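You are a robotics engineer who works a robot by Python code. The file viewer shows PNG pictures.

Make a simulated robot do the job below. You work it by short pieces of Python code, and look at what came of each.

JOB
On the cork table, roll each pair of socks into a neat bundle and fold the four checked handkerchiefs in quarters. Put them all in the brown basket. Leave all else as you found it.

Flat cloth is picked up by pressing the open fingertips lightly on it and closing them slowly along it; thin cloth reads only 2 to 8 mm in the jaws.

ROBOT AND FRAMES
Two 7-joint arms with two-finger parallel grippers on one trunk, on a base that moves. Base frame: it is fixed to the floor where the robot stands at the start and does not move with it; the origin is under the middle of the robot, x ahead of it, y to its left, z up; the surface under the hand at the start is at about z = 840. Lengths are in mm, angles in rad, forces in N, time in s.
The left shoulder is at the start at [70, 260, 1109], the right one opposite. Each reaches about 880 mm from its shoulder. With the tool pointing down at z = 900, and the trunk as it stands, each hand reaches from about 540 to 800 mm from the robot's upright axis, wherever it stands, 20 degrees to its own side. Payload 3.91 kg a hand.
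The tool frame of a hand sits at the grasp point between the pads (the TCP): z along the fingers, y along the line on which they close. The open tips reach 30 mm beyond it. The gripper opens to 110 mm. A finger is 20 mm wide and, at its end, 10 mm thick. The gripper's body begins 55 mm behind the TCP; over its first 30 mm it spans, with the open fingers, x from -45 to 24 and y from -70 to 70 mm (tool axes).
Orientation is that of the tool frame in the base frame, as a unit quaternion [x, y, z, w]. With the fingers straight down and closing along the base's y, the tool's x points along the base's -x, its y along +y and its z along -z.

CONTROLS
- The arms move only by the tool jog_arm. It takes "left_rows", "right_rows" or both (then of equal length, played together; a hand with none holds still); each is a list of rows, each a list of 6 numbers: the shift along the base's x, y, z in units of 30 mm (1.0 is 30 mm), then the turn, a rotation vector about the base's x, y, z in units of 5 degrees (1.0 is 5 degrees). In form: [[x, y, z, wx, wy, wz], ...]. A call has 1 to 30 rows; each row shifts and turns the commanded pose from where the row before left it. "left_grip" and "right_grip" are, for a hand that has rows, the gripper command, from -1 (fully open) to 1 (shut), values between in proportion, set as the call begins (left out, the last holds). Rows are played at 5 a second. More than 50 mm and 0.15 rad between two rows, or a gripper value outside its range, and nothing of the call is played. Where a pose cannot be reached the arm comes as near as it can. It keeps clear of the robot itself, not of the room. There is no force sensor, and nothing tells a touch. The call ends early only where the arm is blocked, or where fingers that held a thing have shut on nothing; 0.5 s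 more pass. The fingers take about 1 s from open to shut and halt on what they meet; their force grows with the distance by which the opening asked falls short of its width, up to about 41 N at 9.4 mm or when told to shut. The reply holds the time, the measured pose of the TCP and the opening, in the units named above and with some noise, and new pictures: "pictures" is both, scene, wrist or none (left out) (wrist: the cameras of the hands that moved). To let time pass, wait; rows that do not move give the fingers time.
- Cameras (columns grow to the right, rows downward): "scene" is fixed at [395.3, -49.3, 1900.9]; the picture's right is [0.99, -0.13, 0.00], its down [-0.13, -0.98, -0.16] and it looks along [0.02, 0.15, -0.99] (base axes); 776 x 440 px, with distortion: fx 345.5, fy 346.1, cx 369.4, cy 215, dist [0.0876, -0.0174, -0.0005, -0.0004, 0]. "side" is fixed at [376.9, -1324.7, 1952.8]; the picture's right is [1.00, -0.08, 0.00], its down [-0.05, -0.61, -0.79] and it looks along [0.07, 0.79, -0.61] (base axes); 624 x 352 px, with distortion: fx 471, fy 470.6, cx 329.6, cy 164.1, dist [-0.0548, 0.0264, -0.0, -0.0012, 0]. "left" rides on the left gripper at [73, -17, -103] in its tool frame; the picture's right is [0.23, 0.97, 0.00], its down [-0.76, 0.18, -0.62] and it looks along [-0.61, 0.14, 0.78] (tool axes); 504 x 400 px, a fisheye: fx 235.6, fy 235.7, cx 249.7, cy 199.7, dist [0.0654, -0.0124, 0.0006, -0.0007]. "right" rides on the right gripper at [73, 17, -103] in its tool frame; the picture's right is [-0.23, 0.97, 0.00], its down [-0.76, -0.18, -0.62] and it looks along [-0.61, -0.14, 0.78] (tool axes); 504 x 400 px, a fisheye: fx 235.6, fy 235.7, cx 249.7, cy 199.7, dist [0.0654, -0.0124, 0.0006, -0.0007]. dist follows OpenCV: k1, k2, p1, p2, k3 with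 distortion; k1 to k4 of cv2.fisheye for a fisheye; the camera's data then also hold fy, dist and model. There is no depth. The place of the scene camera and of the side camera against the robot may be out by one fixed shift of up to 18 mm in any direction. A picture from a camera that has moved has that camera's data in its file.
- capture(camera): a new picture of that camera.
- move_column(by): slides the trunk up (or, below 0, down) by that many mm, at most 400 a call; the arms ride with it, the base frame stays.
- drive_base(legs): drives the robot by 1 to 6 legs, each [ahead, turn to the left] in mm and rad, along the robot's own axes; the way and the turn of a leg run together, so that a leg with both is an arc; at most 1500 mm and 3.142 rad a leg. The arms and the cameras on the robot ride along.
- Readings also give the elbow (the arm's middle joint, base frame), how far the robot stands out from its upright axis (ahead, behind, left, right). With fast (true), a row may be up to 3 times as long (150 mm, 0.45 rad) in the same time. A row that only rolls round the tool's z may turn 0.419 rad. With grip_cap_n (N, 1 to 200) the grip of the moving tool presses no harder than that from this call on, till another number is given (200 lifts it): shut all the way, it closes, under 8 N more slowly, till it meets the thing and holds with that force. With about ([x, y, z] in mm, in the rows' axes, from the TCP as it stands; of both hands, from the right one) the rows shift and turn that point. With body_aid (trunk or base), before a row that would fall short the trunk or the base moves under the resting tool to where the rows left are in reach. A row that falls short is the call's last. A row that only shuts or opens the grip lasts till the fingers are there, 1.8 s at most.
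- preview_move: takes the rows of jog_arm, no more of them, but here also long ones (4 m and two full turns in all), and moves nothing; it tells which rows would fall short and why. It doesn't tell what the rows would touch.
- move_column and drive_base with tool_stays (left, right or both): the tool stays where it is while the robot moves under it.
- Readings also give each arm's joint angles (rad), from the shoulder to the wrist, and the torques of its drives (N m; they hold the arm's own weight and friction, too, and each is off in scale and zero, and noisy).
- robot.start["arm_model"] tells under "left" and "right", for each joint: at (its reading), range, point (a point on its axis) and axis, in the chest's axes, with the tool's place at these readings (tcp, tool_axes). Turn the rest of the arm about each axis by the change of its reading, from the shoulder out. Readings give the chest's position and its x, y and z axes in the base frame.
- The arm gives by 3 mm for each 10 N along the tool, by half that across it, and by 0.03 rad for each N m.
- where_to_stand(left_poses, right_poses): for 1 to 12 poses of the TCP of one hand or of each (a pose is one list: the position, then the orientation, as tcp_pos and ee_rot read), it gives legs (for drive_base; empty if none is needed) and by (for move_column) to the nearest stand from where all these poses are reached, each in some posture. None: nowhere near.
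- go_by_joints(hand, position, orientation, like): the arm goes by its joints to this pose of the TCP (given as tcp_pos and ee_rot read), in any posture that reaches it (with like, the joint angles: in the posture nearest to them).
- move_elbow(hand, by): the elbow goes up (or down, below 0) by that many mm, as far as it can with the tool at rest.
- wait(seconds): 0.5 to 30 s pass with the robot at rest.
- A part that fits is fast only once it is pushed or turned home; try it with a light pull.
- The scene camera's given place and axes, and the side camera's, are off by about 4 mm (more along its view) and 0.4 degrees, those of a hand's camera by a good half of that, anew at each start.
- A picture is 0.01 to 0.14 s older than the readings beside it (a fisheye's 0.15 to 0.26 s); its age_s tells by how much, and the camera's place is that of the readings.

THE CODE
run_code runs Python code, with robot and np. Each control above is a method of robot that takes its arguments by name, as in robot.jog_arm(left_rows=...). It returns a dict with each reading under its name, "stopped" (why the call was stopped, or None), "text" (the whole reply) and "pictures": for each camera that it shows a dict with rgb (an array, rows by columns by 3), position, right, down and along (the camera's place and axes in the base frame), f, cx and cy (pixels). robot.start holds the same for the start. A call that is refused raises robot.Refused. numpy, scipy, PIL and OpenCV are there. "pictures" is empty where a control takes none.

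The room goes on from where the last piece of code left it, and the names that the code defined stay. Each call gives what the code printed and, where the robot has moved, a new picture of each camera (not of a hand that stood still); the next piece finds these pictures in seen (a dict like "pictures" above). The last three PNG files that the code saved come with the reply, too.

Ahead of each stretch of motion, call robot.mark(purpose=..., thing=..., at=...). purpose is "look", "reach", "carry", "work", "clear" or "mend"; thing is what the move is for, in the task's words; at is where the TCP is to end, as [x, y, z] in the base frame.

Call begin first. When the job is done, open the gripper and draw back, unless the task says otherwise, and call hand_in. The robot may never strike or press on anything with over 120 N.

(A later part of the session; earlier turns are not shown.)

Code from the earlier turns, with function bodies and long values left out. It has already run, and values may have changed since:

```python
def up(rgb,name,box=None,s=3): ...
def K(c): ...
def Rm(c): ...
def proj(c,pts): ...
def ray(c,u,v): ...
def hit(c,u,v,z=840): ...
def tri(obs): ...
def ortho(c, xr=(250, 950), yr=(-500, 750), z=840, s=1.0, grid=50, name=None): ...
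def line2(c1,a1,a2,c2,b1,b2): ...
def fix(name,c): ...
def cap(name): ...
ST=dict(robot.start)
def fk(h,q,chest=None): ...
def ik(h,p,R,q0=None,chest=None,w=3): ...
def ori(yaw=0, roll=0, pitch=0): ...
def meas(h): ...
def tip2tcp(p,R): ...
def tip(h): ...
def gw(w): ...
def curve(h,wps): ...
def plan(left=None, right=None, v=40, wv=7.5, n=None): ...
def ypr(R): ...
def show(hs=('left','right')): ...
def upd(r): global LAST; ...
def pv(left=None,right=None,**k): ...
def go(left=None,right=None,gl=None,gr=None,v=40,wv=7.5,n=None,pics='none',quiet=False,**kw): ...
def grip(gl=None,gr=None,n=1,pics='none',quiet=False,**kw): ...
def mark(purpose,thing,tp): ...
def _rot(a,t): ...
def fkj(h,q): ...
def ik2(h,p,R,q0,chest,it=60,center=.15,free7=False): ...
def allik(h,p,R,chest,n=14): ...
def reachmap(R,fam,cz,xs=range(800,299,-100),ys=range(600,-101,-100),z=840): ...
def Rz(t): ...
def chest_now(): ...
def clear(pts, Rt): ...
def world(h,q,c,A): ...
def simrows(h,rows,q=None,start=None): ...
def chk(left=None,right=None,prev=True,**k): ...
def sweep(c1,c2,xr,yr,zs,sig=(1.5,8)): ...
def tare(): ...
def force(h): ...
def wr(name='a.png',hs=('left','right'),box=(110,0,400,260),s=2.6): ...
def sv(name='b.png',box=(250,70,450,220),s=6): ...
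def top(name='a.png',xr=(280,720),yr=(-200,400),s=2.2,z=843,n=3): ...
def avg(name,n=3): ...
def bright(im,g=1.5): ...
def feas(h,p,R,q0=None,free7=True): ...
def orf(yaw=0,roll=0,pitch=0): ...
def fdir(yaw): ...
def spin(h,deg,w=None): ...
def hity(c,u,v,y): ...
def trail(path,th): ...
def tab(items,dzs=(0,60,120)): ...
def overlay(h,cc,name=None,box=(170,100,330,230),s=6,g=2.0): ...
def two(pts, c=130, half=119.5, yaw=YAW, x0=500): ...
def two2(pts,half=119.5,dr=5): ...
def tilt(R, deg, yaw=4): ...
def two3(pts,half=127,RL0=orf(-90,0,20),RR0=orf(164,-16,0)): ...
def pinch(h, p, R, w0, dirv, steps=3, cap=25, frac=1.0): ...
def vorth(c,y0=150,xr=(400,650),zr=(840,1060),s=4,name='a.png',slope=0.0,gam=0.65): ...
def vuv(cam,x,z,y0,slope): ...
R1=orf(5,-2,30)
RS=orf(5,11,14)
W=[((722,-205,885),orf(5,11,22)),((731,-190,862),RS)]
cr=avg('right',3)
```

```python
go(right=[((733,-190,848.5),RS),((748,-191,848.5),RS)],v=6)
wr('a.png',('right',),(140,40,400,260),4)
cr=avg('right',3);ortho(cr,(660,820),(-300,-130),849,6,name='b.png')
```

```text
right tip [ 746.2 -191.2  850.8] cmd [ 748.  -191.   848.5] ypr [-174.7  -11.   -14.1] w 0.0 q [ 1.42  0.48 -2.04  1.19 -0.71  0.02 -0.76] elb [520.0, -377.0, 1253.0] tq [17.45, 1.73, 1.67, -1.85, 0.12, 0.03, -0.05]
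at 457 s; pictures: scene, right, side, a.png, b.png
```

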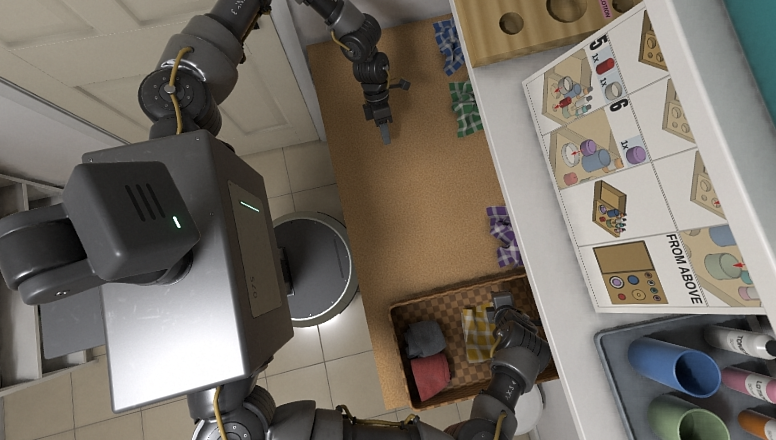

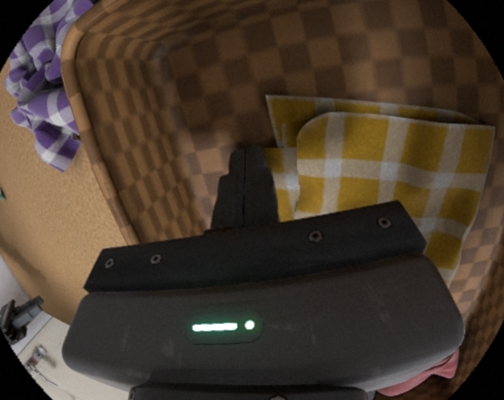

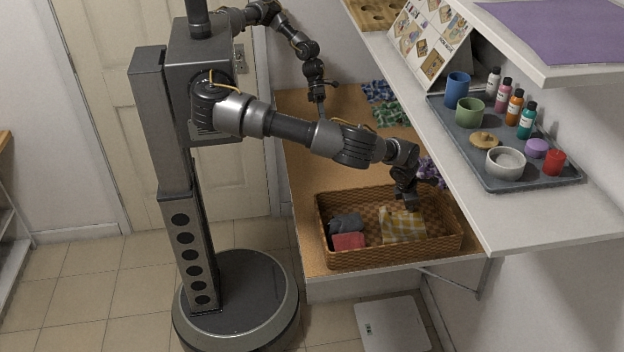

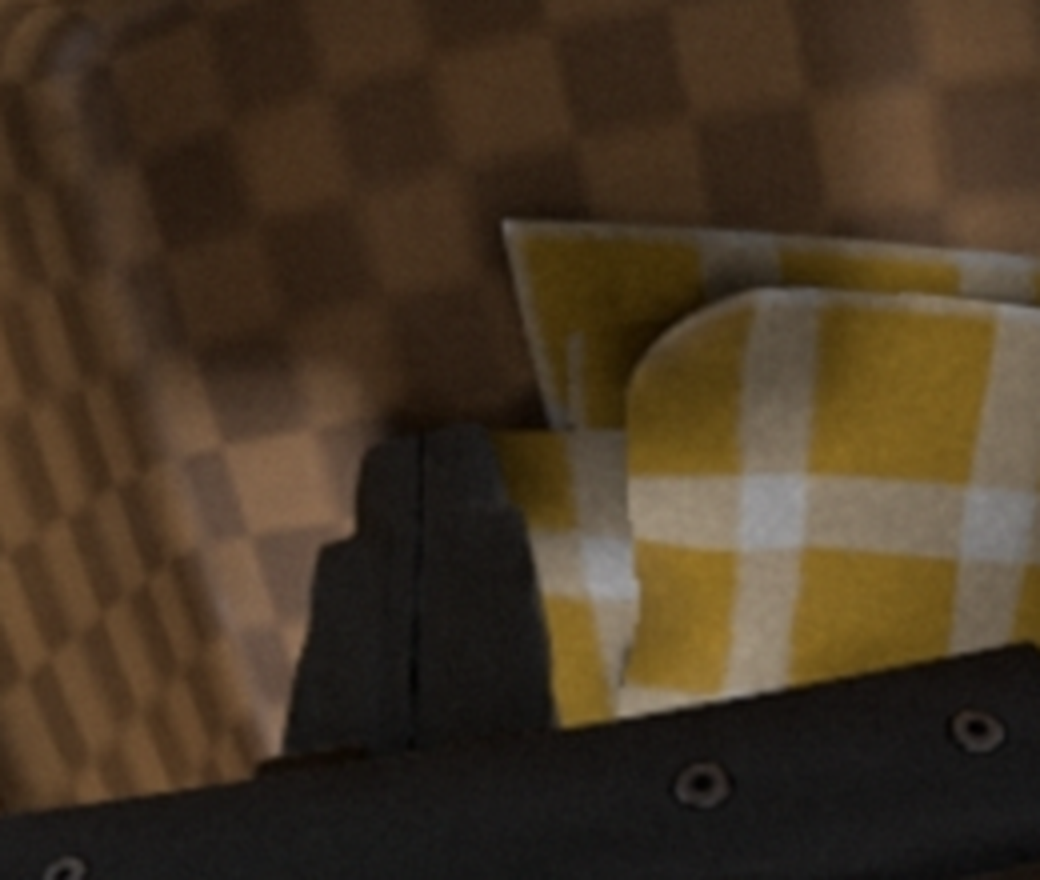

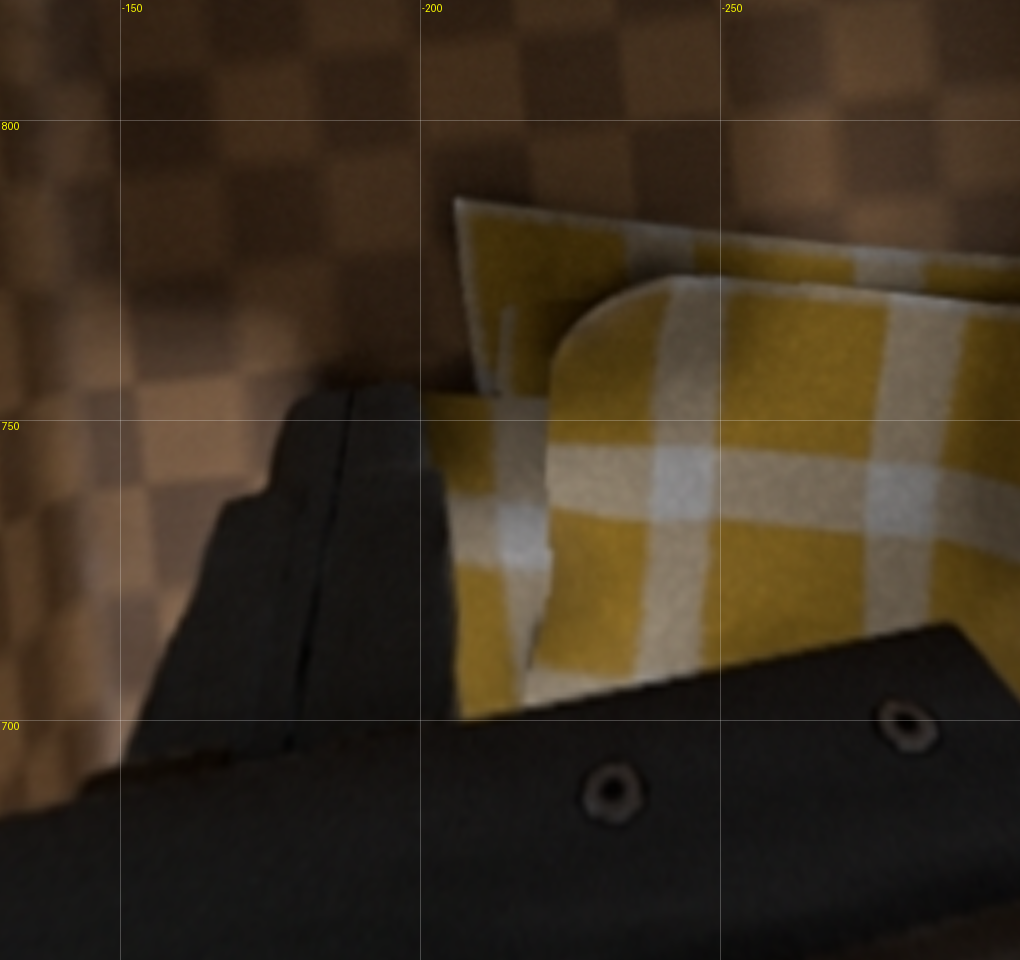

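```python
go(right=[((761,-194,849),RS)],v=7,quiet=True)
W=[((758,-195,870),orf(5,11,17)),((725,-200,905),orf(5,9,28)),((690,-190,950),orf(5,6,35))]
if chk(right=W,v=22):
    mark('clear','yellow checked handkerchief',W[-1][0])
    go(right=W,v=22,gr=28)
    wr('a.png',('right',),(0,0,504,300),2.2)
    cr=avg('right',3);ortho(cr,(620,850),(-400,-130),850,4,name='b.png')
    ortho(cr,(680,1000),(-180,160),845,3,name='c.png')
```

```text
sim right 7 rows err 0 margin 0.54 shelf 31 wall 830 q [ 1.53  0.7  -1.99  1.9  -0.77 -0.68 -0.51] elb [ 493. -450. 1297.]
right tip [ 688.5 -190.1  950.9] cmd [ 690. -190.  950.] ypr [-174.6   -5.9  -35.3] w 28.0 q [ 1.57  0.69 -2.04  1.92 -0.74 -0.68 -0.5 ] elb [495.0, -447.9, 1305.0] tq [15.89, 0.72, 3.2, 0.06, 0.41, -0.12, 0.01]
at 460 s; pictures: scene, right, side, a.png, b.png, c.png
```

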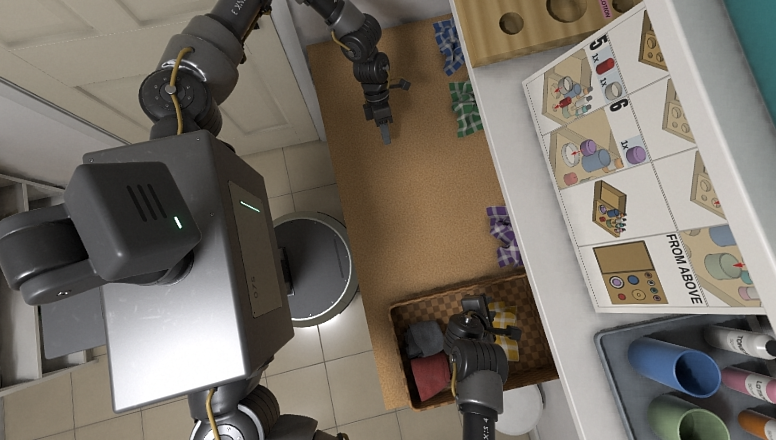

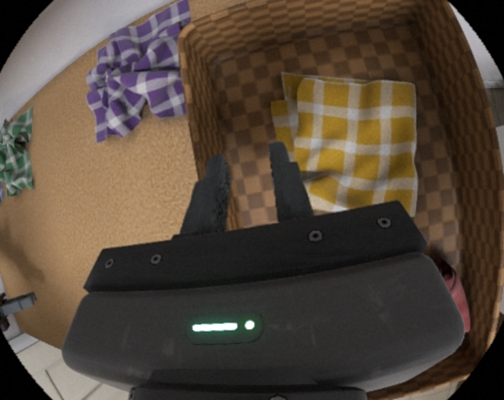

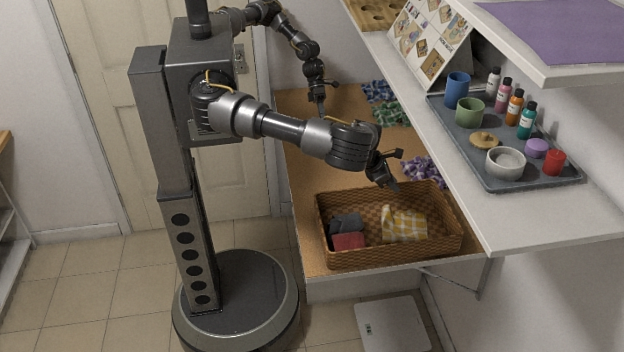

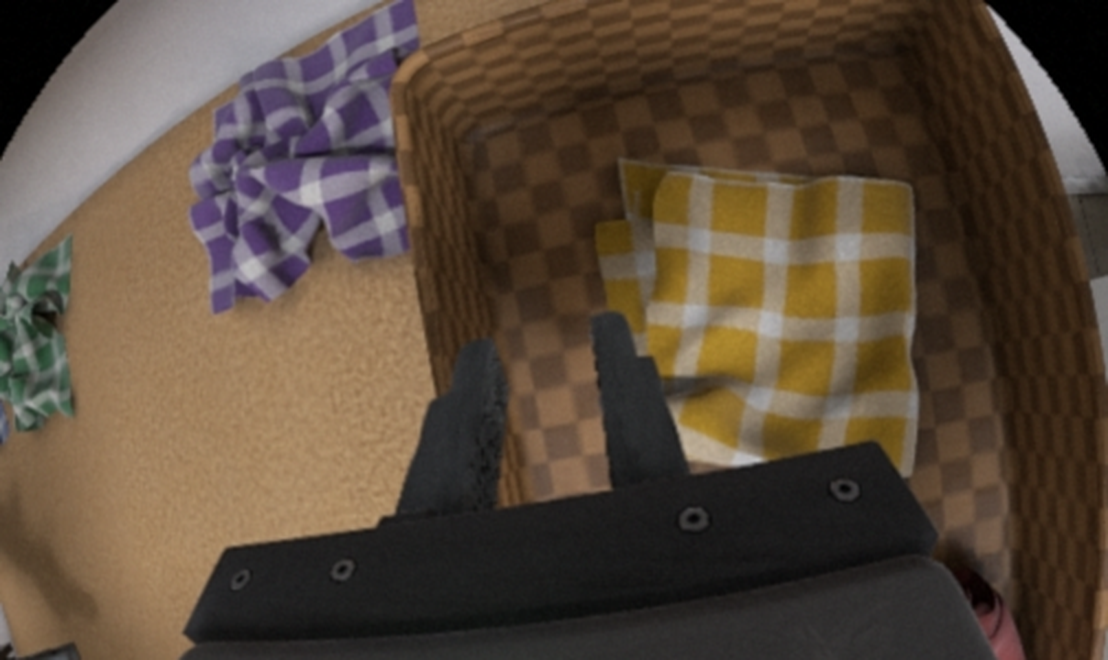

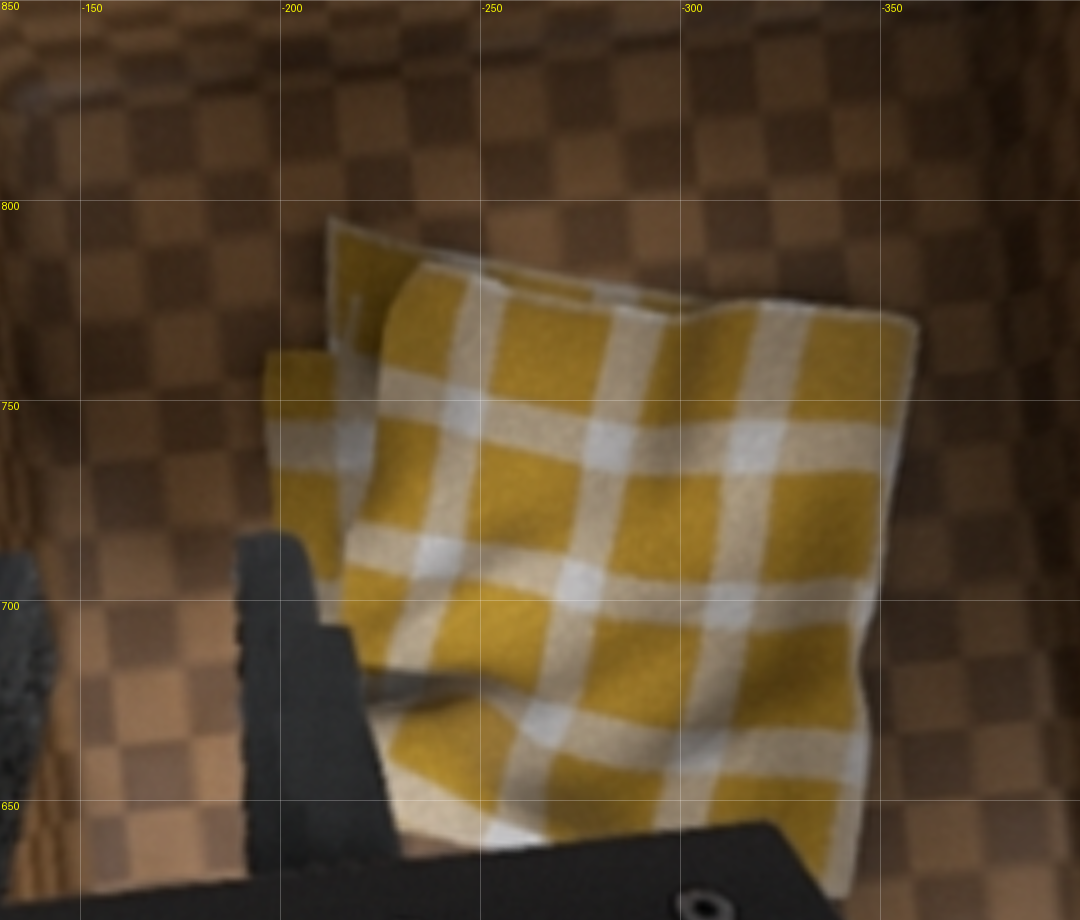

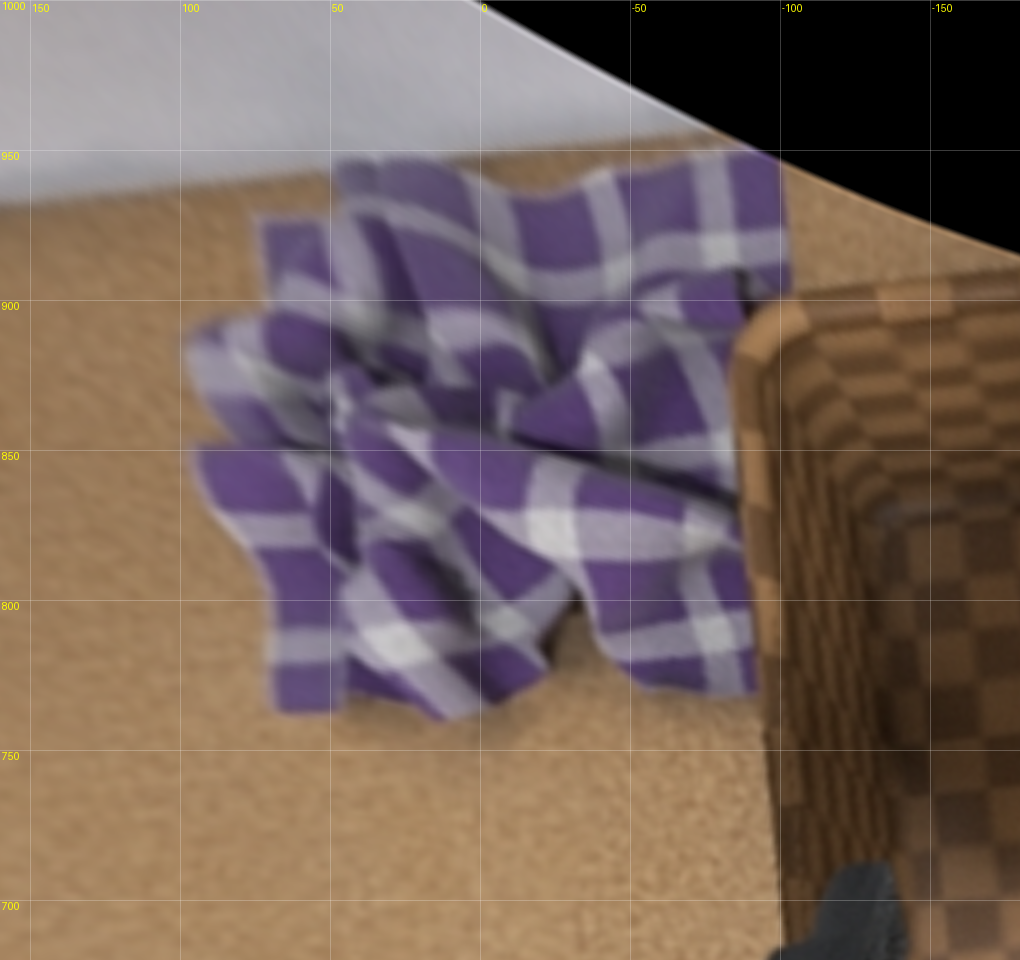

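```python
c0=np.array(ST['chest position'])
tab([('left',(782,61,843),orf(y,0,p)) for y in (0,-10,-20) for p in (30,38,45)],dzs=(0,-60))
for yaw in (0,-8):
    W=[((600,220,915),orf(0,-18,22)),((735,85,900),orf(yaw,-3,35)),((770,63,866),orf(yaw,0,36)),((782,61,843),orf(yaw,0,36))]
    print(chk(left=W,v=35))
```

```text
l (782, 61, 843) [-0.  0. 30.] 0.26/ 87/357 | 0.31/ 84/357
l (782, 61, 843) [-0.  0. 38.] 0.36/116/357 | 0.40/112/357
l (782, 61, 843) [-0.  0. 45.] 0.41/143/357 | 0.45/140/346
l (782, 61, 843) [-10.   0.  30.] 0.31/ 84/357 | 0.37/ 83/357
l (782, 61, 843) [-10.   0.  38.] 0.42/113/357 | 0.46/112/343
l (782, 61, 843) [-10.   0.  45.] 0.48/142/338 | 0.52/138/320
l (782, 61, 843) [-20.   0.  30.] 0.34/ 81/357 | 0.41/ 82/357
l (782, 61, 843) [-20.   0.  38.] 0.46/110/345 | 0.51/110/325
l (782, 61, 843) [-20.   0.  45.] 0.52/139/321 | 0.57/138/300
 sim left 14 rows err 0 margin 0.27 shelf 49 wall 29 q [ 1.27 -0.13 -2.01  0.76 -0.66 -0.4  -0.77] elb [ 467.  215. 1198.]
True
 sim left 14 rows err 0 margin 0.33 shelf 49 wall 29 q [ 1.28 -0.08 -2.01  0.83 -0.58 -0.36 -0.91] elb [ 470.  237. 1199.]
True
at 460 s; pictures: scene, side
```

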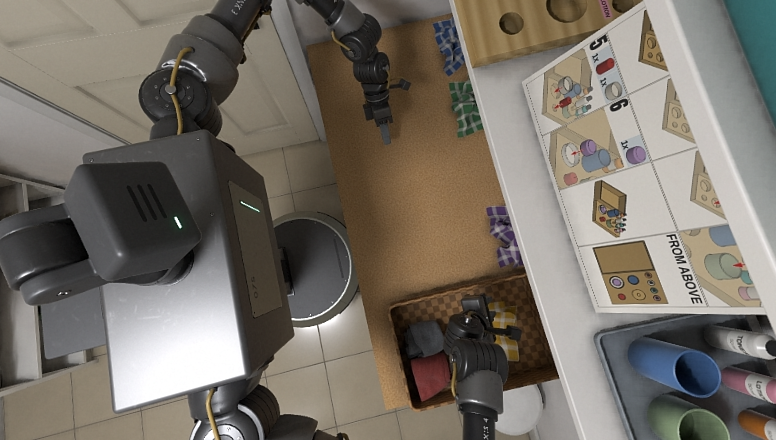

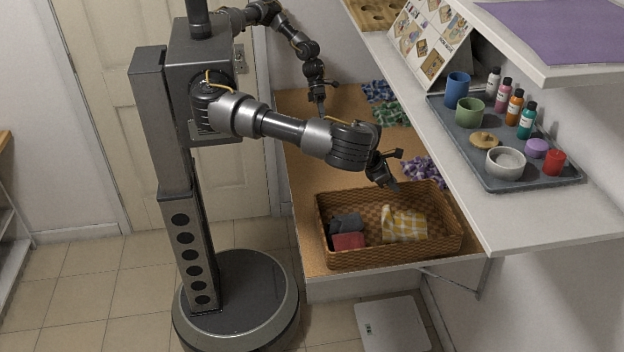

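```python
RL=orf(0,0,36)
W=[((600,220,915),orf(0,-18,22)),((725,88,897),orf(0,-3,35)),((764,64,868),RL)]
mark('reach','purple checked handkerchief',(782,61,843))
go(left=W,gl=28,v=35)
wr('a.png',('left',),(110,0,400,260),3.2)
cl=avg('left',3);ortho(cl,(720,900),(-60,140),842,5,name='b.png')
```

```text
left tip [763.9  64.5 867.6] cmd [764.  64. 868.] ypr [-179.9    0.   -36.1] w 28.3 q [ 1.35 -0.07 -2.03  0.99 -0.72 -0.48 -0.63] elb [477.0, 240.0, 1224.9] tq [26.22, -0.48, 6.03, -0.09, 0.86, -0.72, 0.04]
at 463 s; pictures: scene, left, side, a.png, b.png
```

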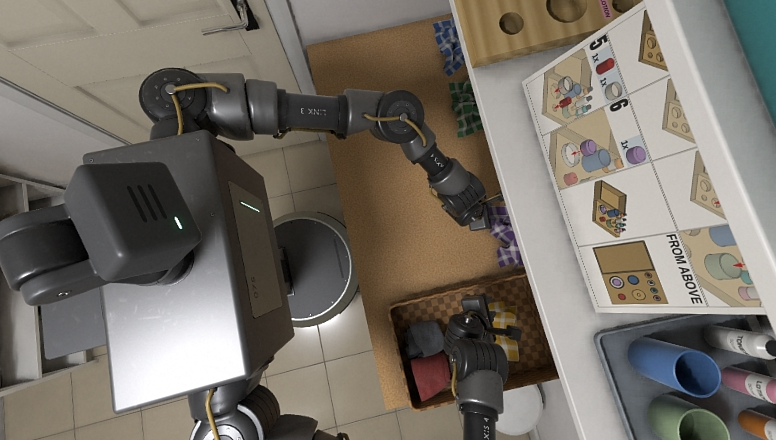

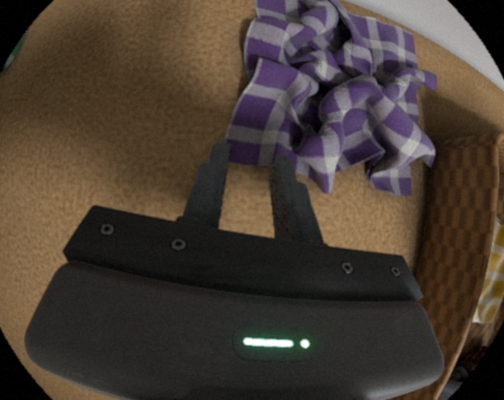

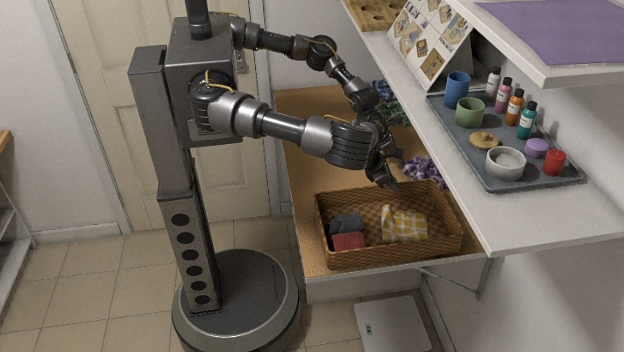

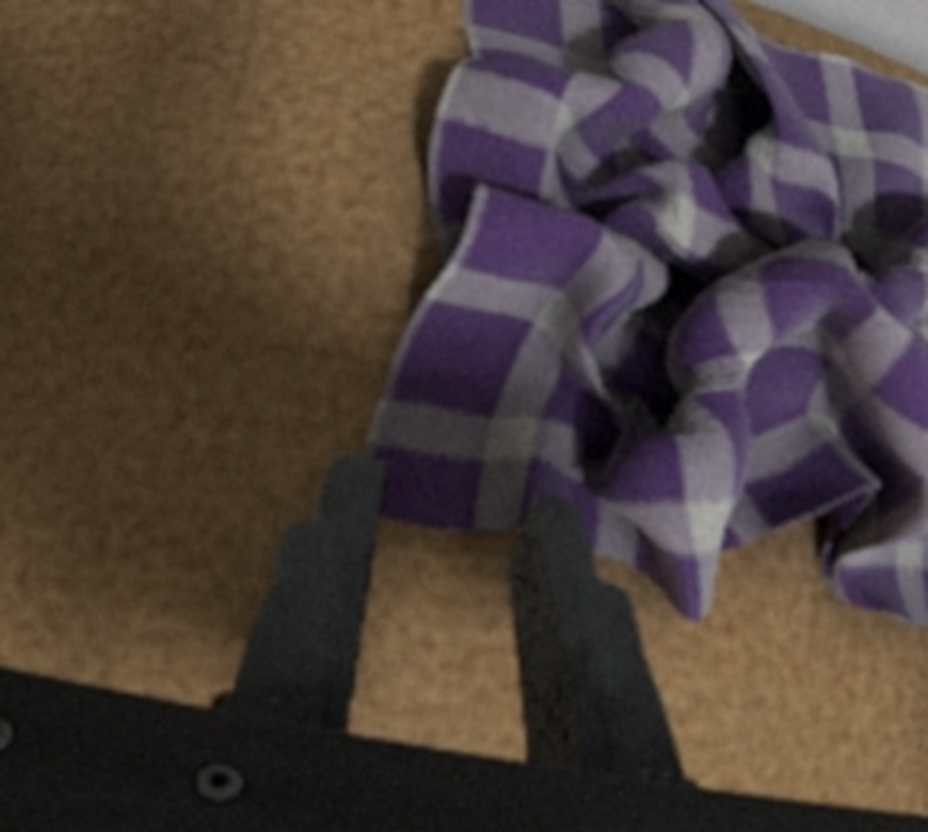

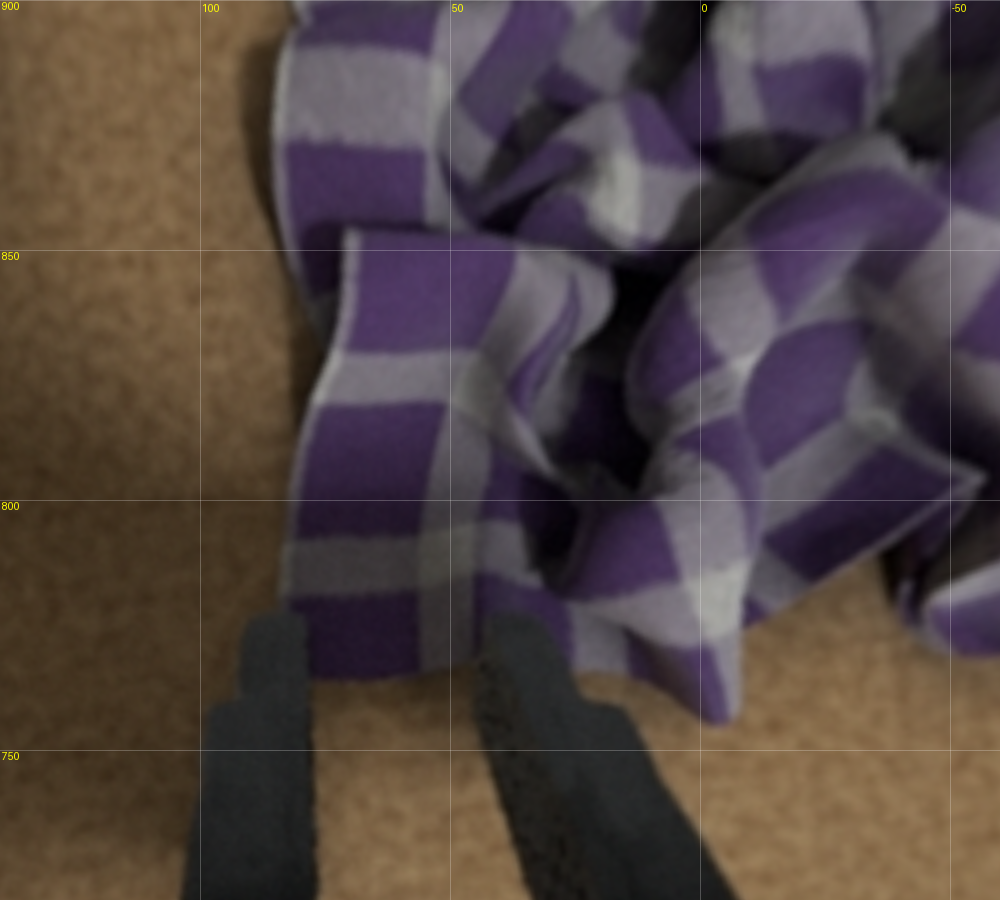

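```python
mark('reach','purple checked handkerchief',(782,71,843))
go(left=[((776,71,853),RL),((782,71,843),RL)],v=14)
wr('a.png',('left',),(150,60,350,240),4)
grip(gl=0,grip_cap_n=24)
wr('b.png',('left',),(150,60,350,240),4)
```

```text
left tip [781.3  70.6 846. ] cmd [782.  71. 843.] ypr [-179.8    0.2  -36.4] w 28.3 q [ 1.3  -0.12 -2.06  0.8  -0.65 -0.39 -0.72] elb [470.0, 223.0, 1205.0] tq [22.47, -1.02, 4.01, -0.85, 0.51, -0.2, -0.06]
left tip [782.6  70.3 846. ] cmd [782.  71. 843.] ypr [-179.9    0.3  -36.6] w 2.0 q [ 1.3  -0.11 -2.06  0.81 -0.64 -0.39 -0.72] elb [470.0, 224.0, 1205.0] tq [21.53, -0.7, 4.23, -0.1, -0.01, -0.03, 0.02]
at 467 s; pictures: scene, left, side, a.png, b.png
```

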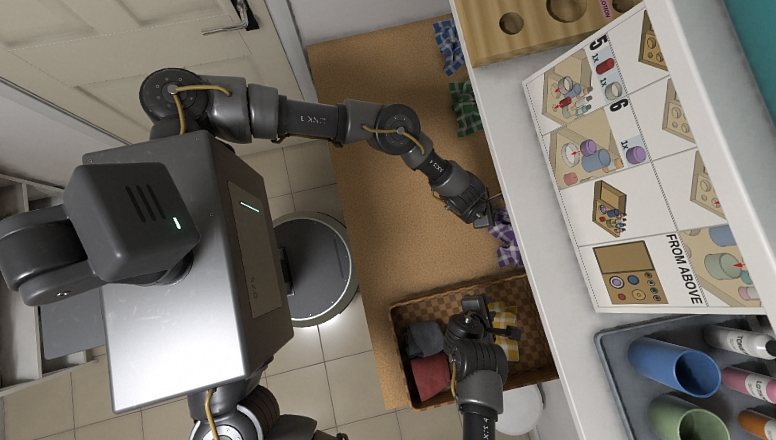

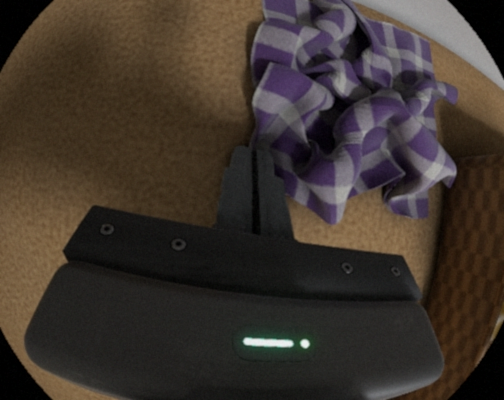

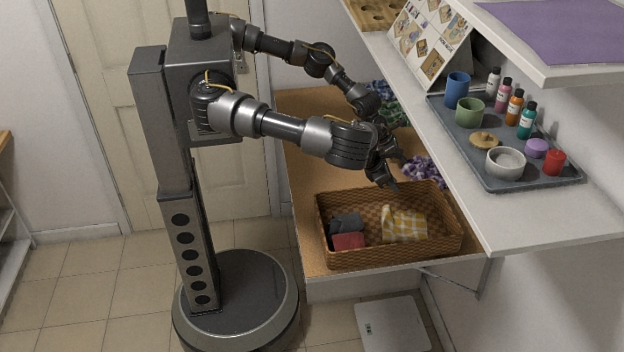

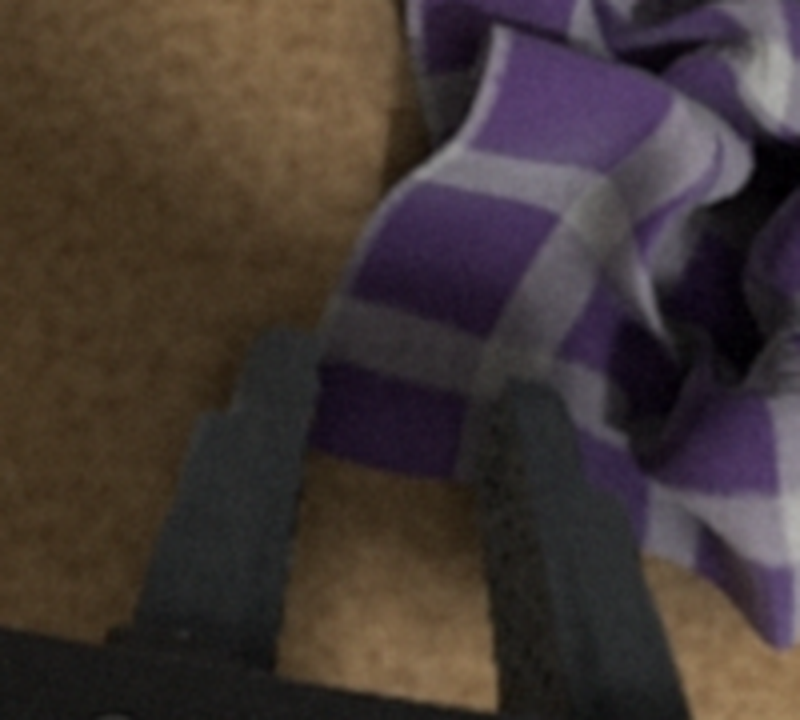

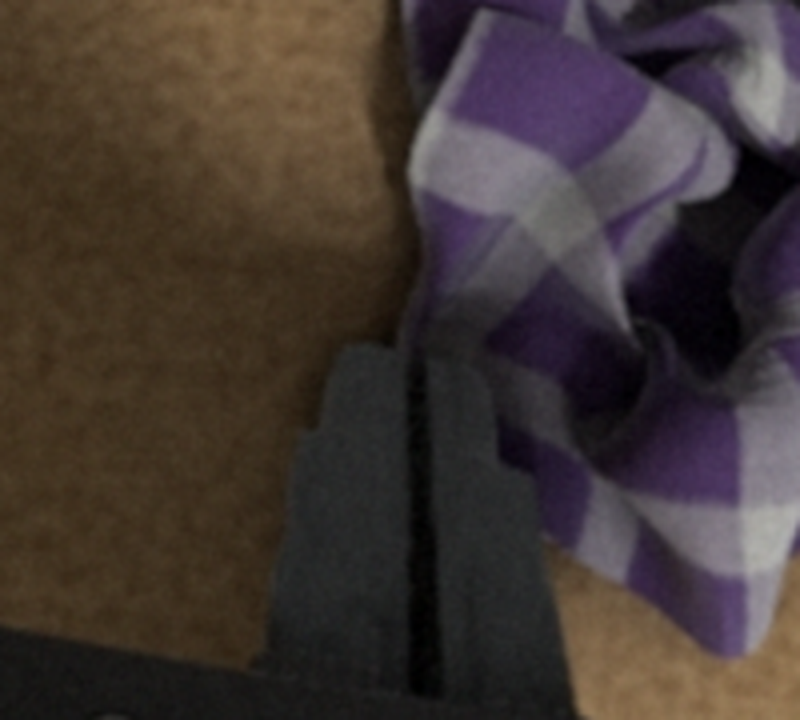

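```python
L=[((778,82,862),RL),((735,160,872),orf(3,0,36)),((688,235,872),orf(8,0,36))]
Rr=[((692,-170,953),orf(5,4,36)),((700,-105,945),orf(8,1,36)),((708,-48,905),orf(10,0,36))]
if chk(left=L,right=Rr,v=24):
    mark('work','purple checked handkerchief',L[-1][0])
    go(left=L,right=Rr,v=24)
    wr('a.png',('left','right'),(60,0,460,280),1.9)
    cr=avg('right',3);ortho(cr,(660,960),(-140,260),843,2.6,name='b.png')
```

```text
sim left 10 rows err 0 margin 0.32 shelf 64 wall 215 q [ 1.38  0.4  -2.    1.55 -0.76 -0.73 -0.53] elb [ 445.  412. 1239.]
 sim right 10 rows err 0 margin 0.51 shelf 44 wall 685 q [ 1.46  0.26 -2.01  1.58 -0.86 -0.7  -0.42] elb [ 538. -293. 1265.]
left tip [688.1 235.7 871.2] cmd [688. 235. 872.] ypr [-172.1    0.3  -35.9] w 2.0 q [ 1.42  0.38 -2.08  1.56 -0.72 -0.7  -0.48] elb [451.0, 407.0, 1251.0] tq [24.88, 0.98, 7.34, 0.97, 0.49, -0.67, 0.08]
right tip [706.8 -47.8 905.3] cmd [708. -48. 905.] ypr [-1.698e+02  1.000e-01 -3.630e+01] w 28.0 q [ 1.48  0.25 -2.05  1.6  -0.84 -0.7  -0.39] elb [540.0, -290.0, 1271.0] tq [18.39, 1.31, 2.88, 0.1, 0.13, -0.36, 0.02]
at 469 s; pictures: scene, right, left, side, a.png, b.png
```

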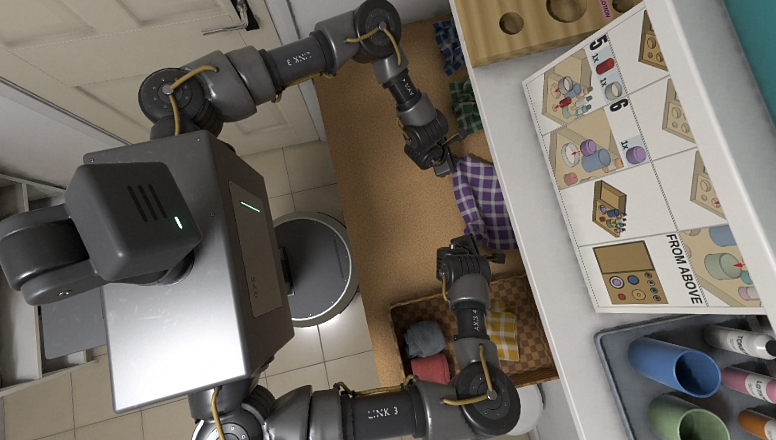

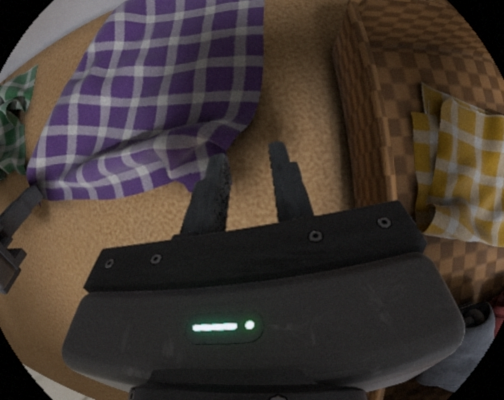

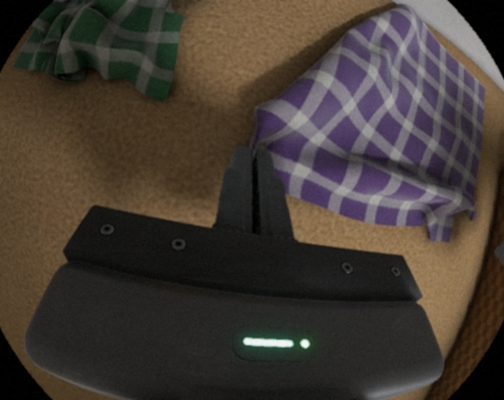

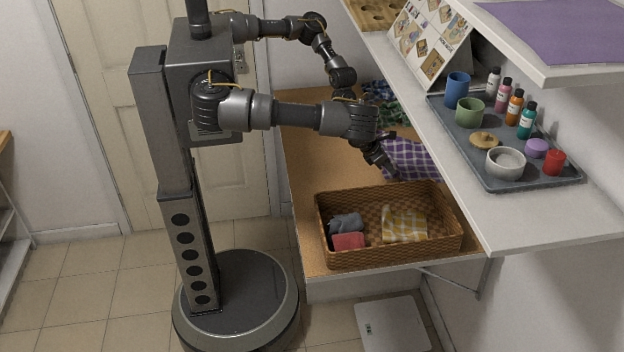

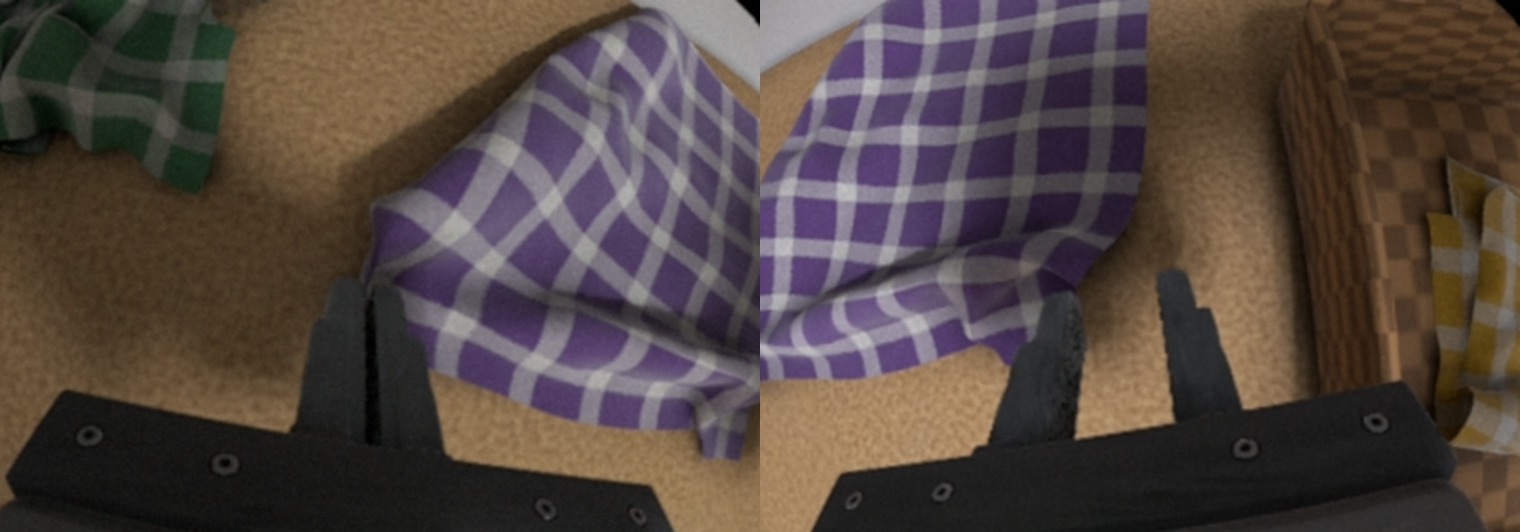

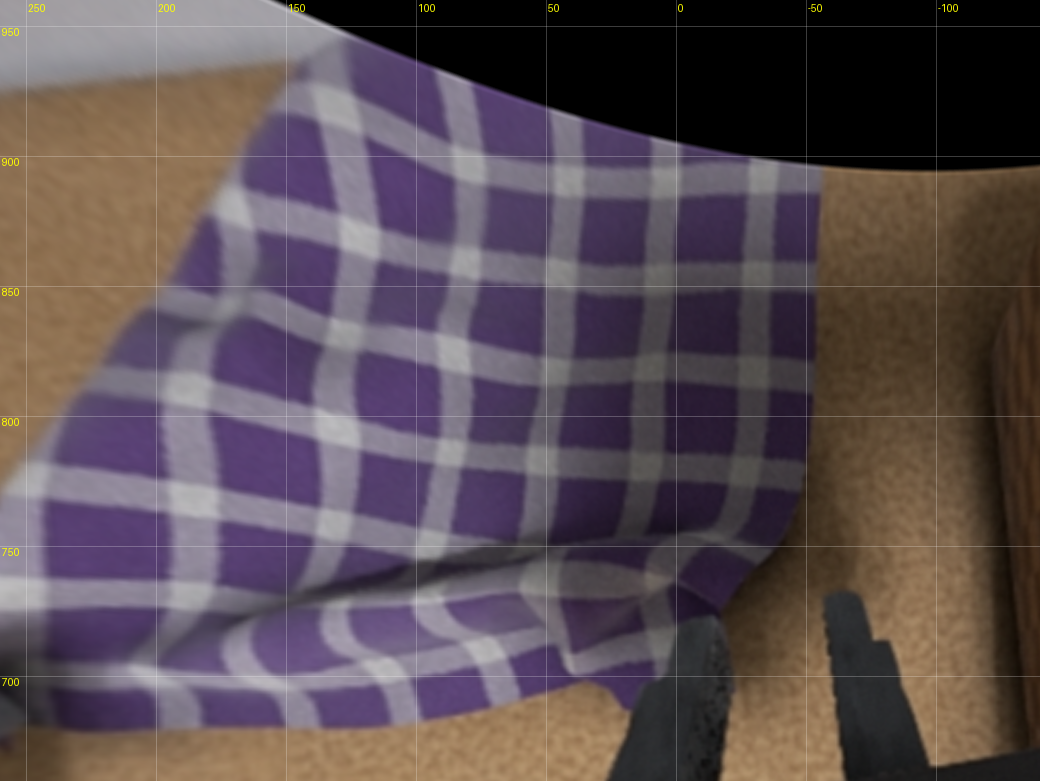

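```python
cl=avg('left',4);cr=avg('right',4)
up(bright(cl['rgb']) if 0 else cl['rgb'],'a.png',(380,160,504,260),8)
up(cr['rgb'],'b.png',(140,90,290,220),7)
cc=top('c.png',(640,800),(-90,130),5)
for nm,uv in [('tab left',(431,239)),('tab right',(450,241)),('edge',(474,219))]: print(nm,hit(cl,*uv,842).round())
```

```text
tab left [685.  21. 842.]
tab right [691. -17. 842.]
edge [731. -61. 842.]
at 469 s; pictures: a.png, b.png, c.png
```

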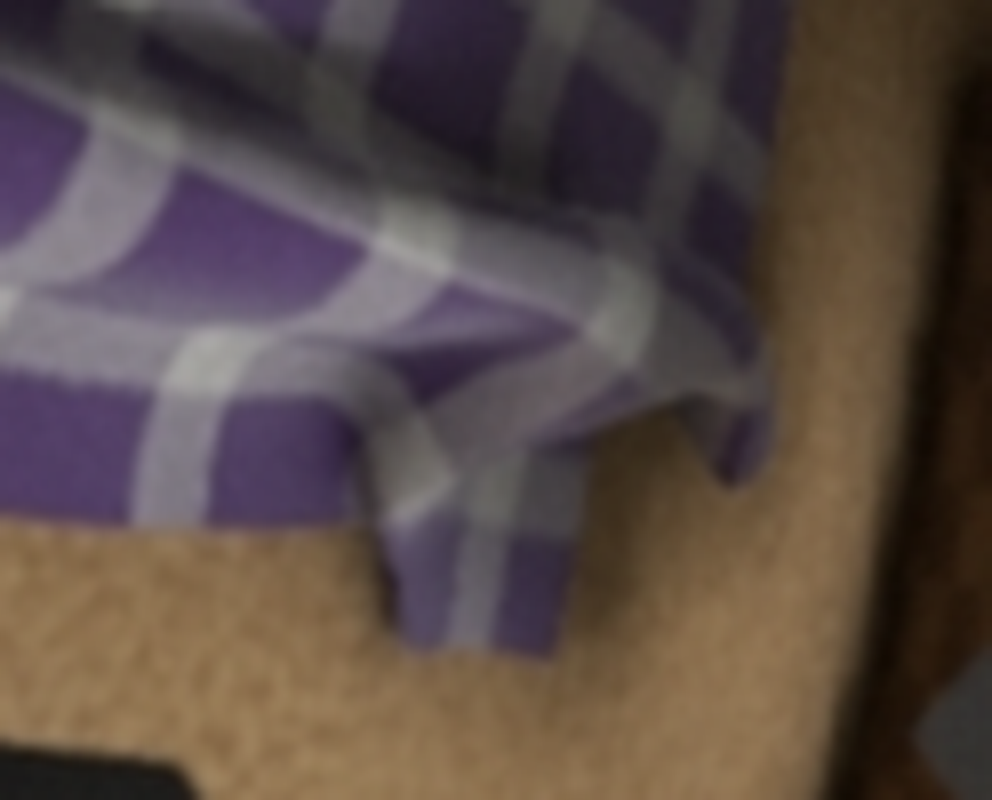

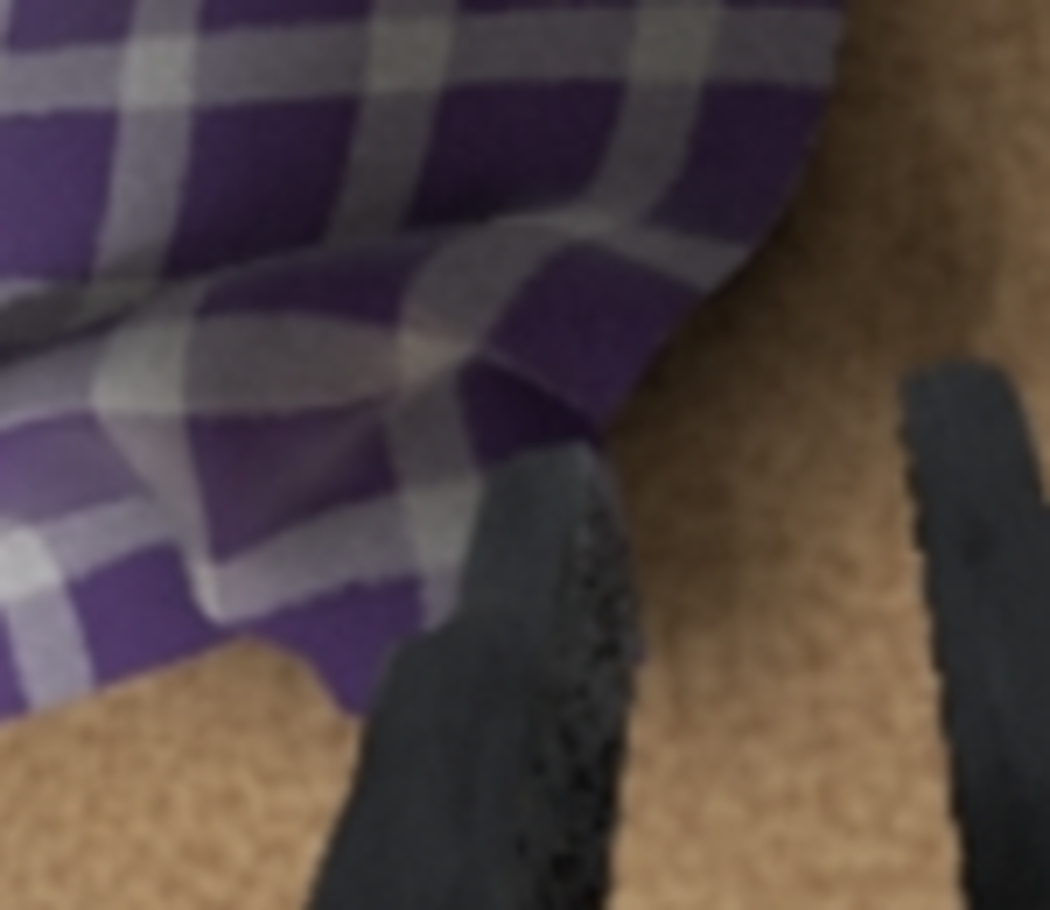

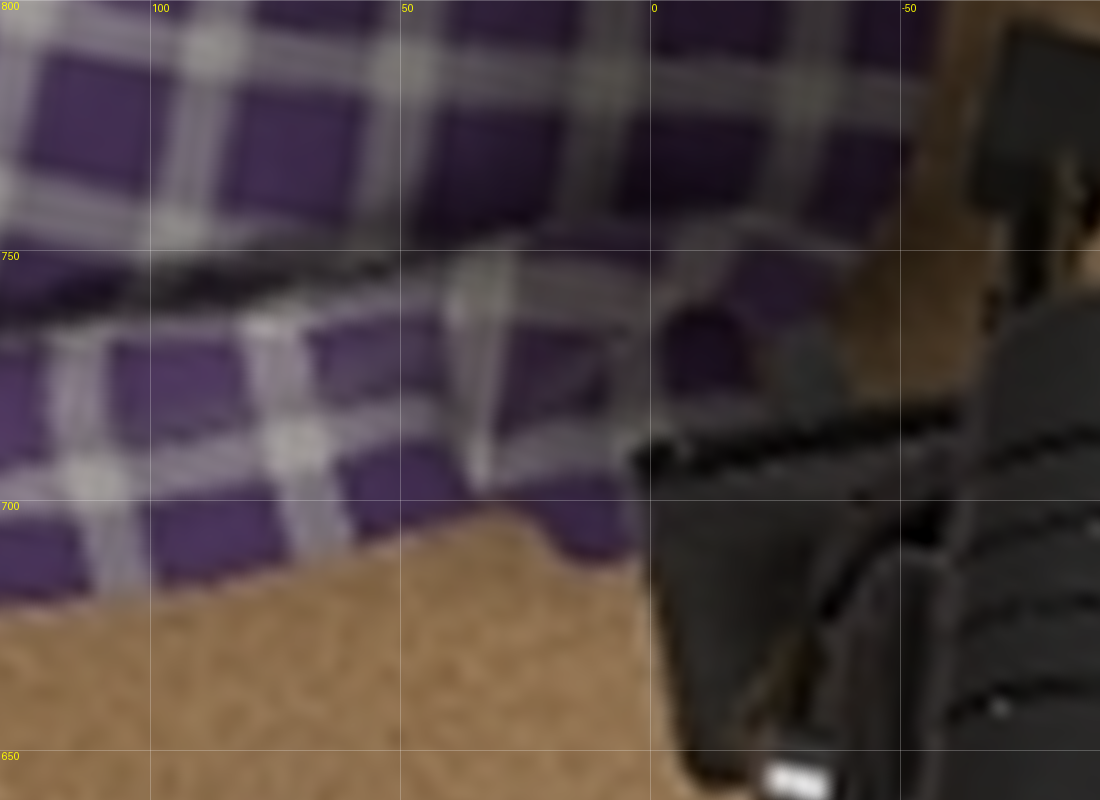

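```python
def L8(u,v): return (380+u/8-.44,160+v/8-.44)
def R7(u,v): return (140+u/7-.43,90+v/7-.43)
for nm,a,b in [('tab left',(408,652),(345,715)),('kink',(400,525),(215,615)),('ridge cross',(625,330),(430,345)),('cross1',(495,495),(440,530)),('cross3',(205,360),(25,560))]:
    print(nm,tri([(cl,*L8(*a)),(cr,*R7(*b))]))
for z in (842,848,854): print(z,hit(cl,*L8(555,658),z).round(),hit(cl,*L8(590,445),z).round())
```

```text
tab left (array([684.9,  20.4, 841.8]), [2.2, 2.2])
kink (array([699.2,  37.3, 847.7]), [2.0, 2.0])
ridge cross (array([735.2,   4. , 852.8]), [0.4, 0.4])
cross1 (array([710.5,   7. , 839.2]), [2.1, 2.1])
cross3 (array([709.3,  73.6, 839.7]), [1.6, 1.6])
842 [690. -16. 842.] [721.  -9. 842.]
848 [689.  -7. 848.] [719.  -1. 848.]
854 [688.   2. 854.] [717.   8. 854.]
at 469 s; pictures: none, as the robot has not moved
```

```python
RR=orf(7,0,36)
W=[((700,-15,868),RR),((703,-7,852),RR),((708,-6,843),RR)]
if chk(right=W,v=16):
    mark('reach','purple checked handkerchief',W[-1][0])
    go(right=W,v=16)
    wr('a.png',('right',),(150,60,350,240),4)
    up(cap('left')['rgb'],'b.png',(380,160,504,260),8)
```

```text
sim right 6 rows err 0 margin 0.51 shelf 60 wall 640 q [ 1.33  0.11 -2.03  1.34 -0.79 -0.72 -0.44] elb [ 529. -236. 1215.]
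right tip [705.2  -5.9 846.8] cmd [708.  -6. 843.] ypr [-172.6    0.   -36.4] w 28.0 q [ 1.35  0.1  -2.06  1.36 -0.78 -0.71 -0.42] elb [530.0, -235.0, 1221.0] tq [15.99, 1.42, 1.72, -1.15, -0.03, 0.09, -0.06]
at 471 s; pictures: scene, right, side, a.png, b.png
```

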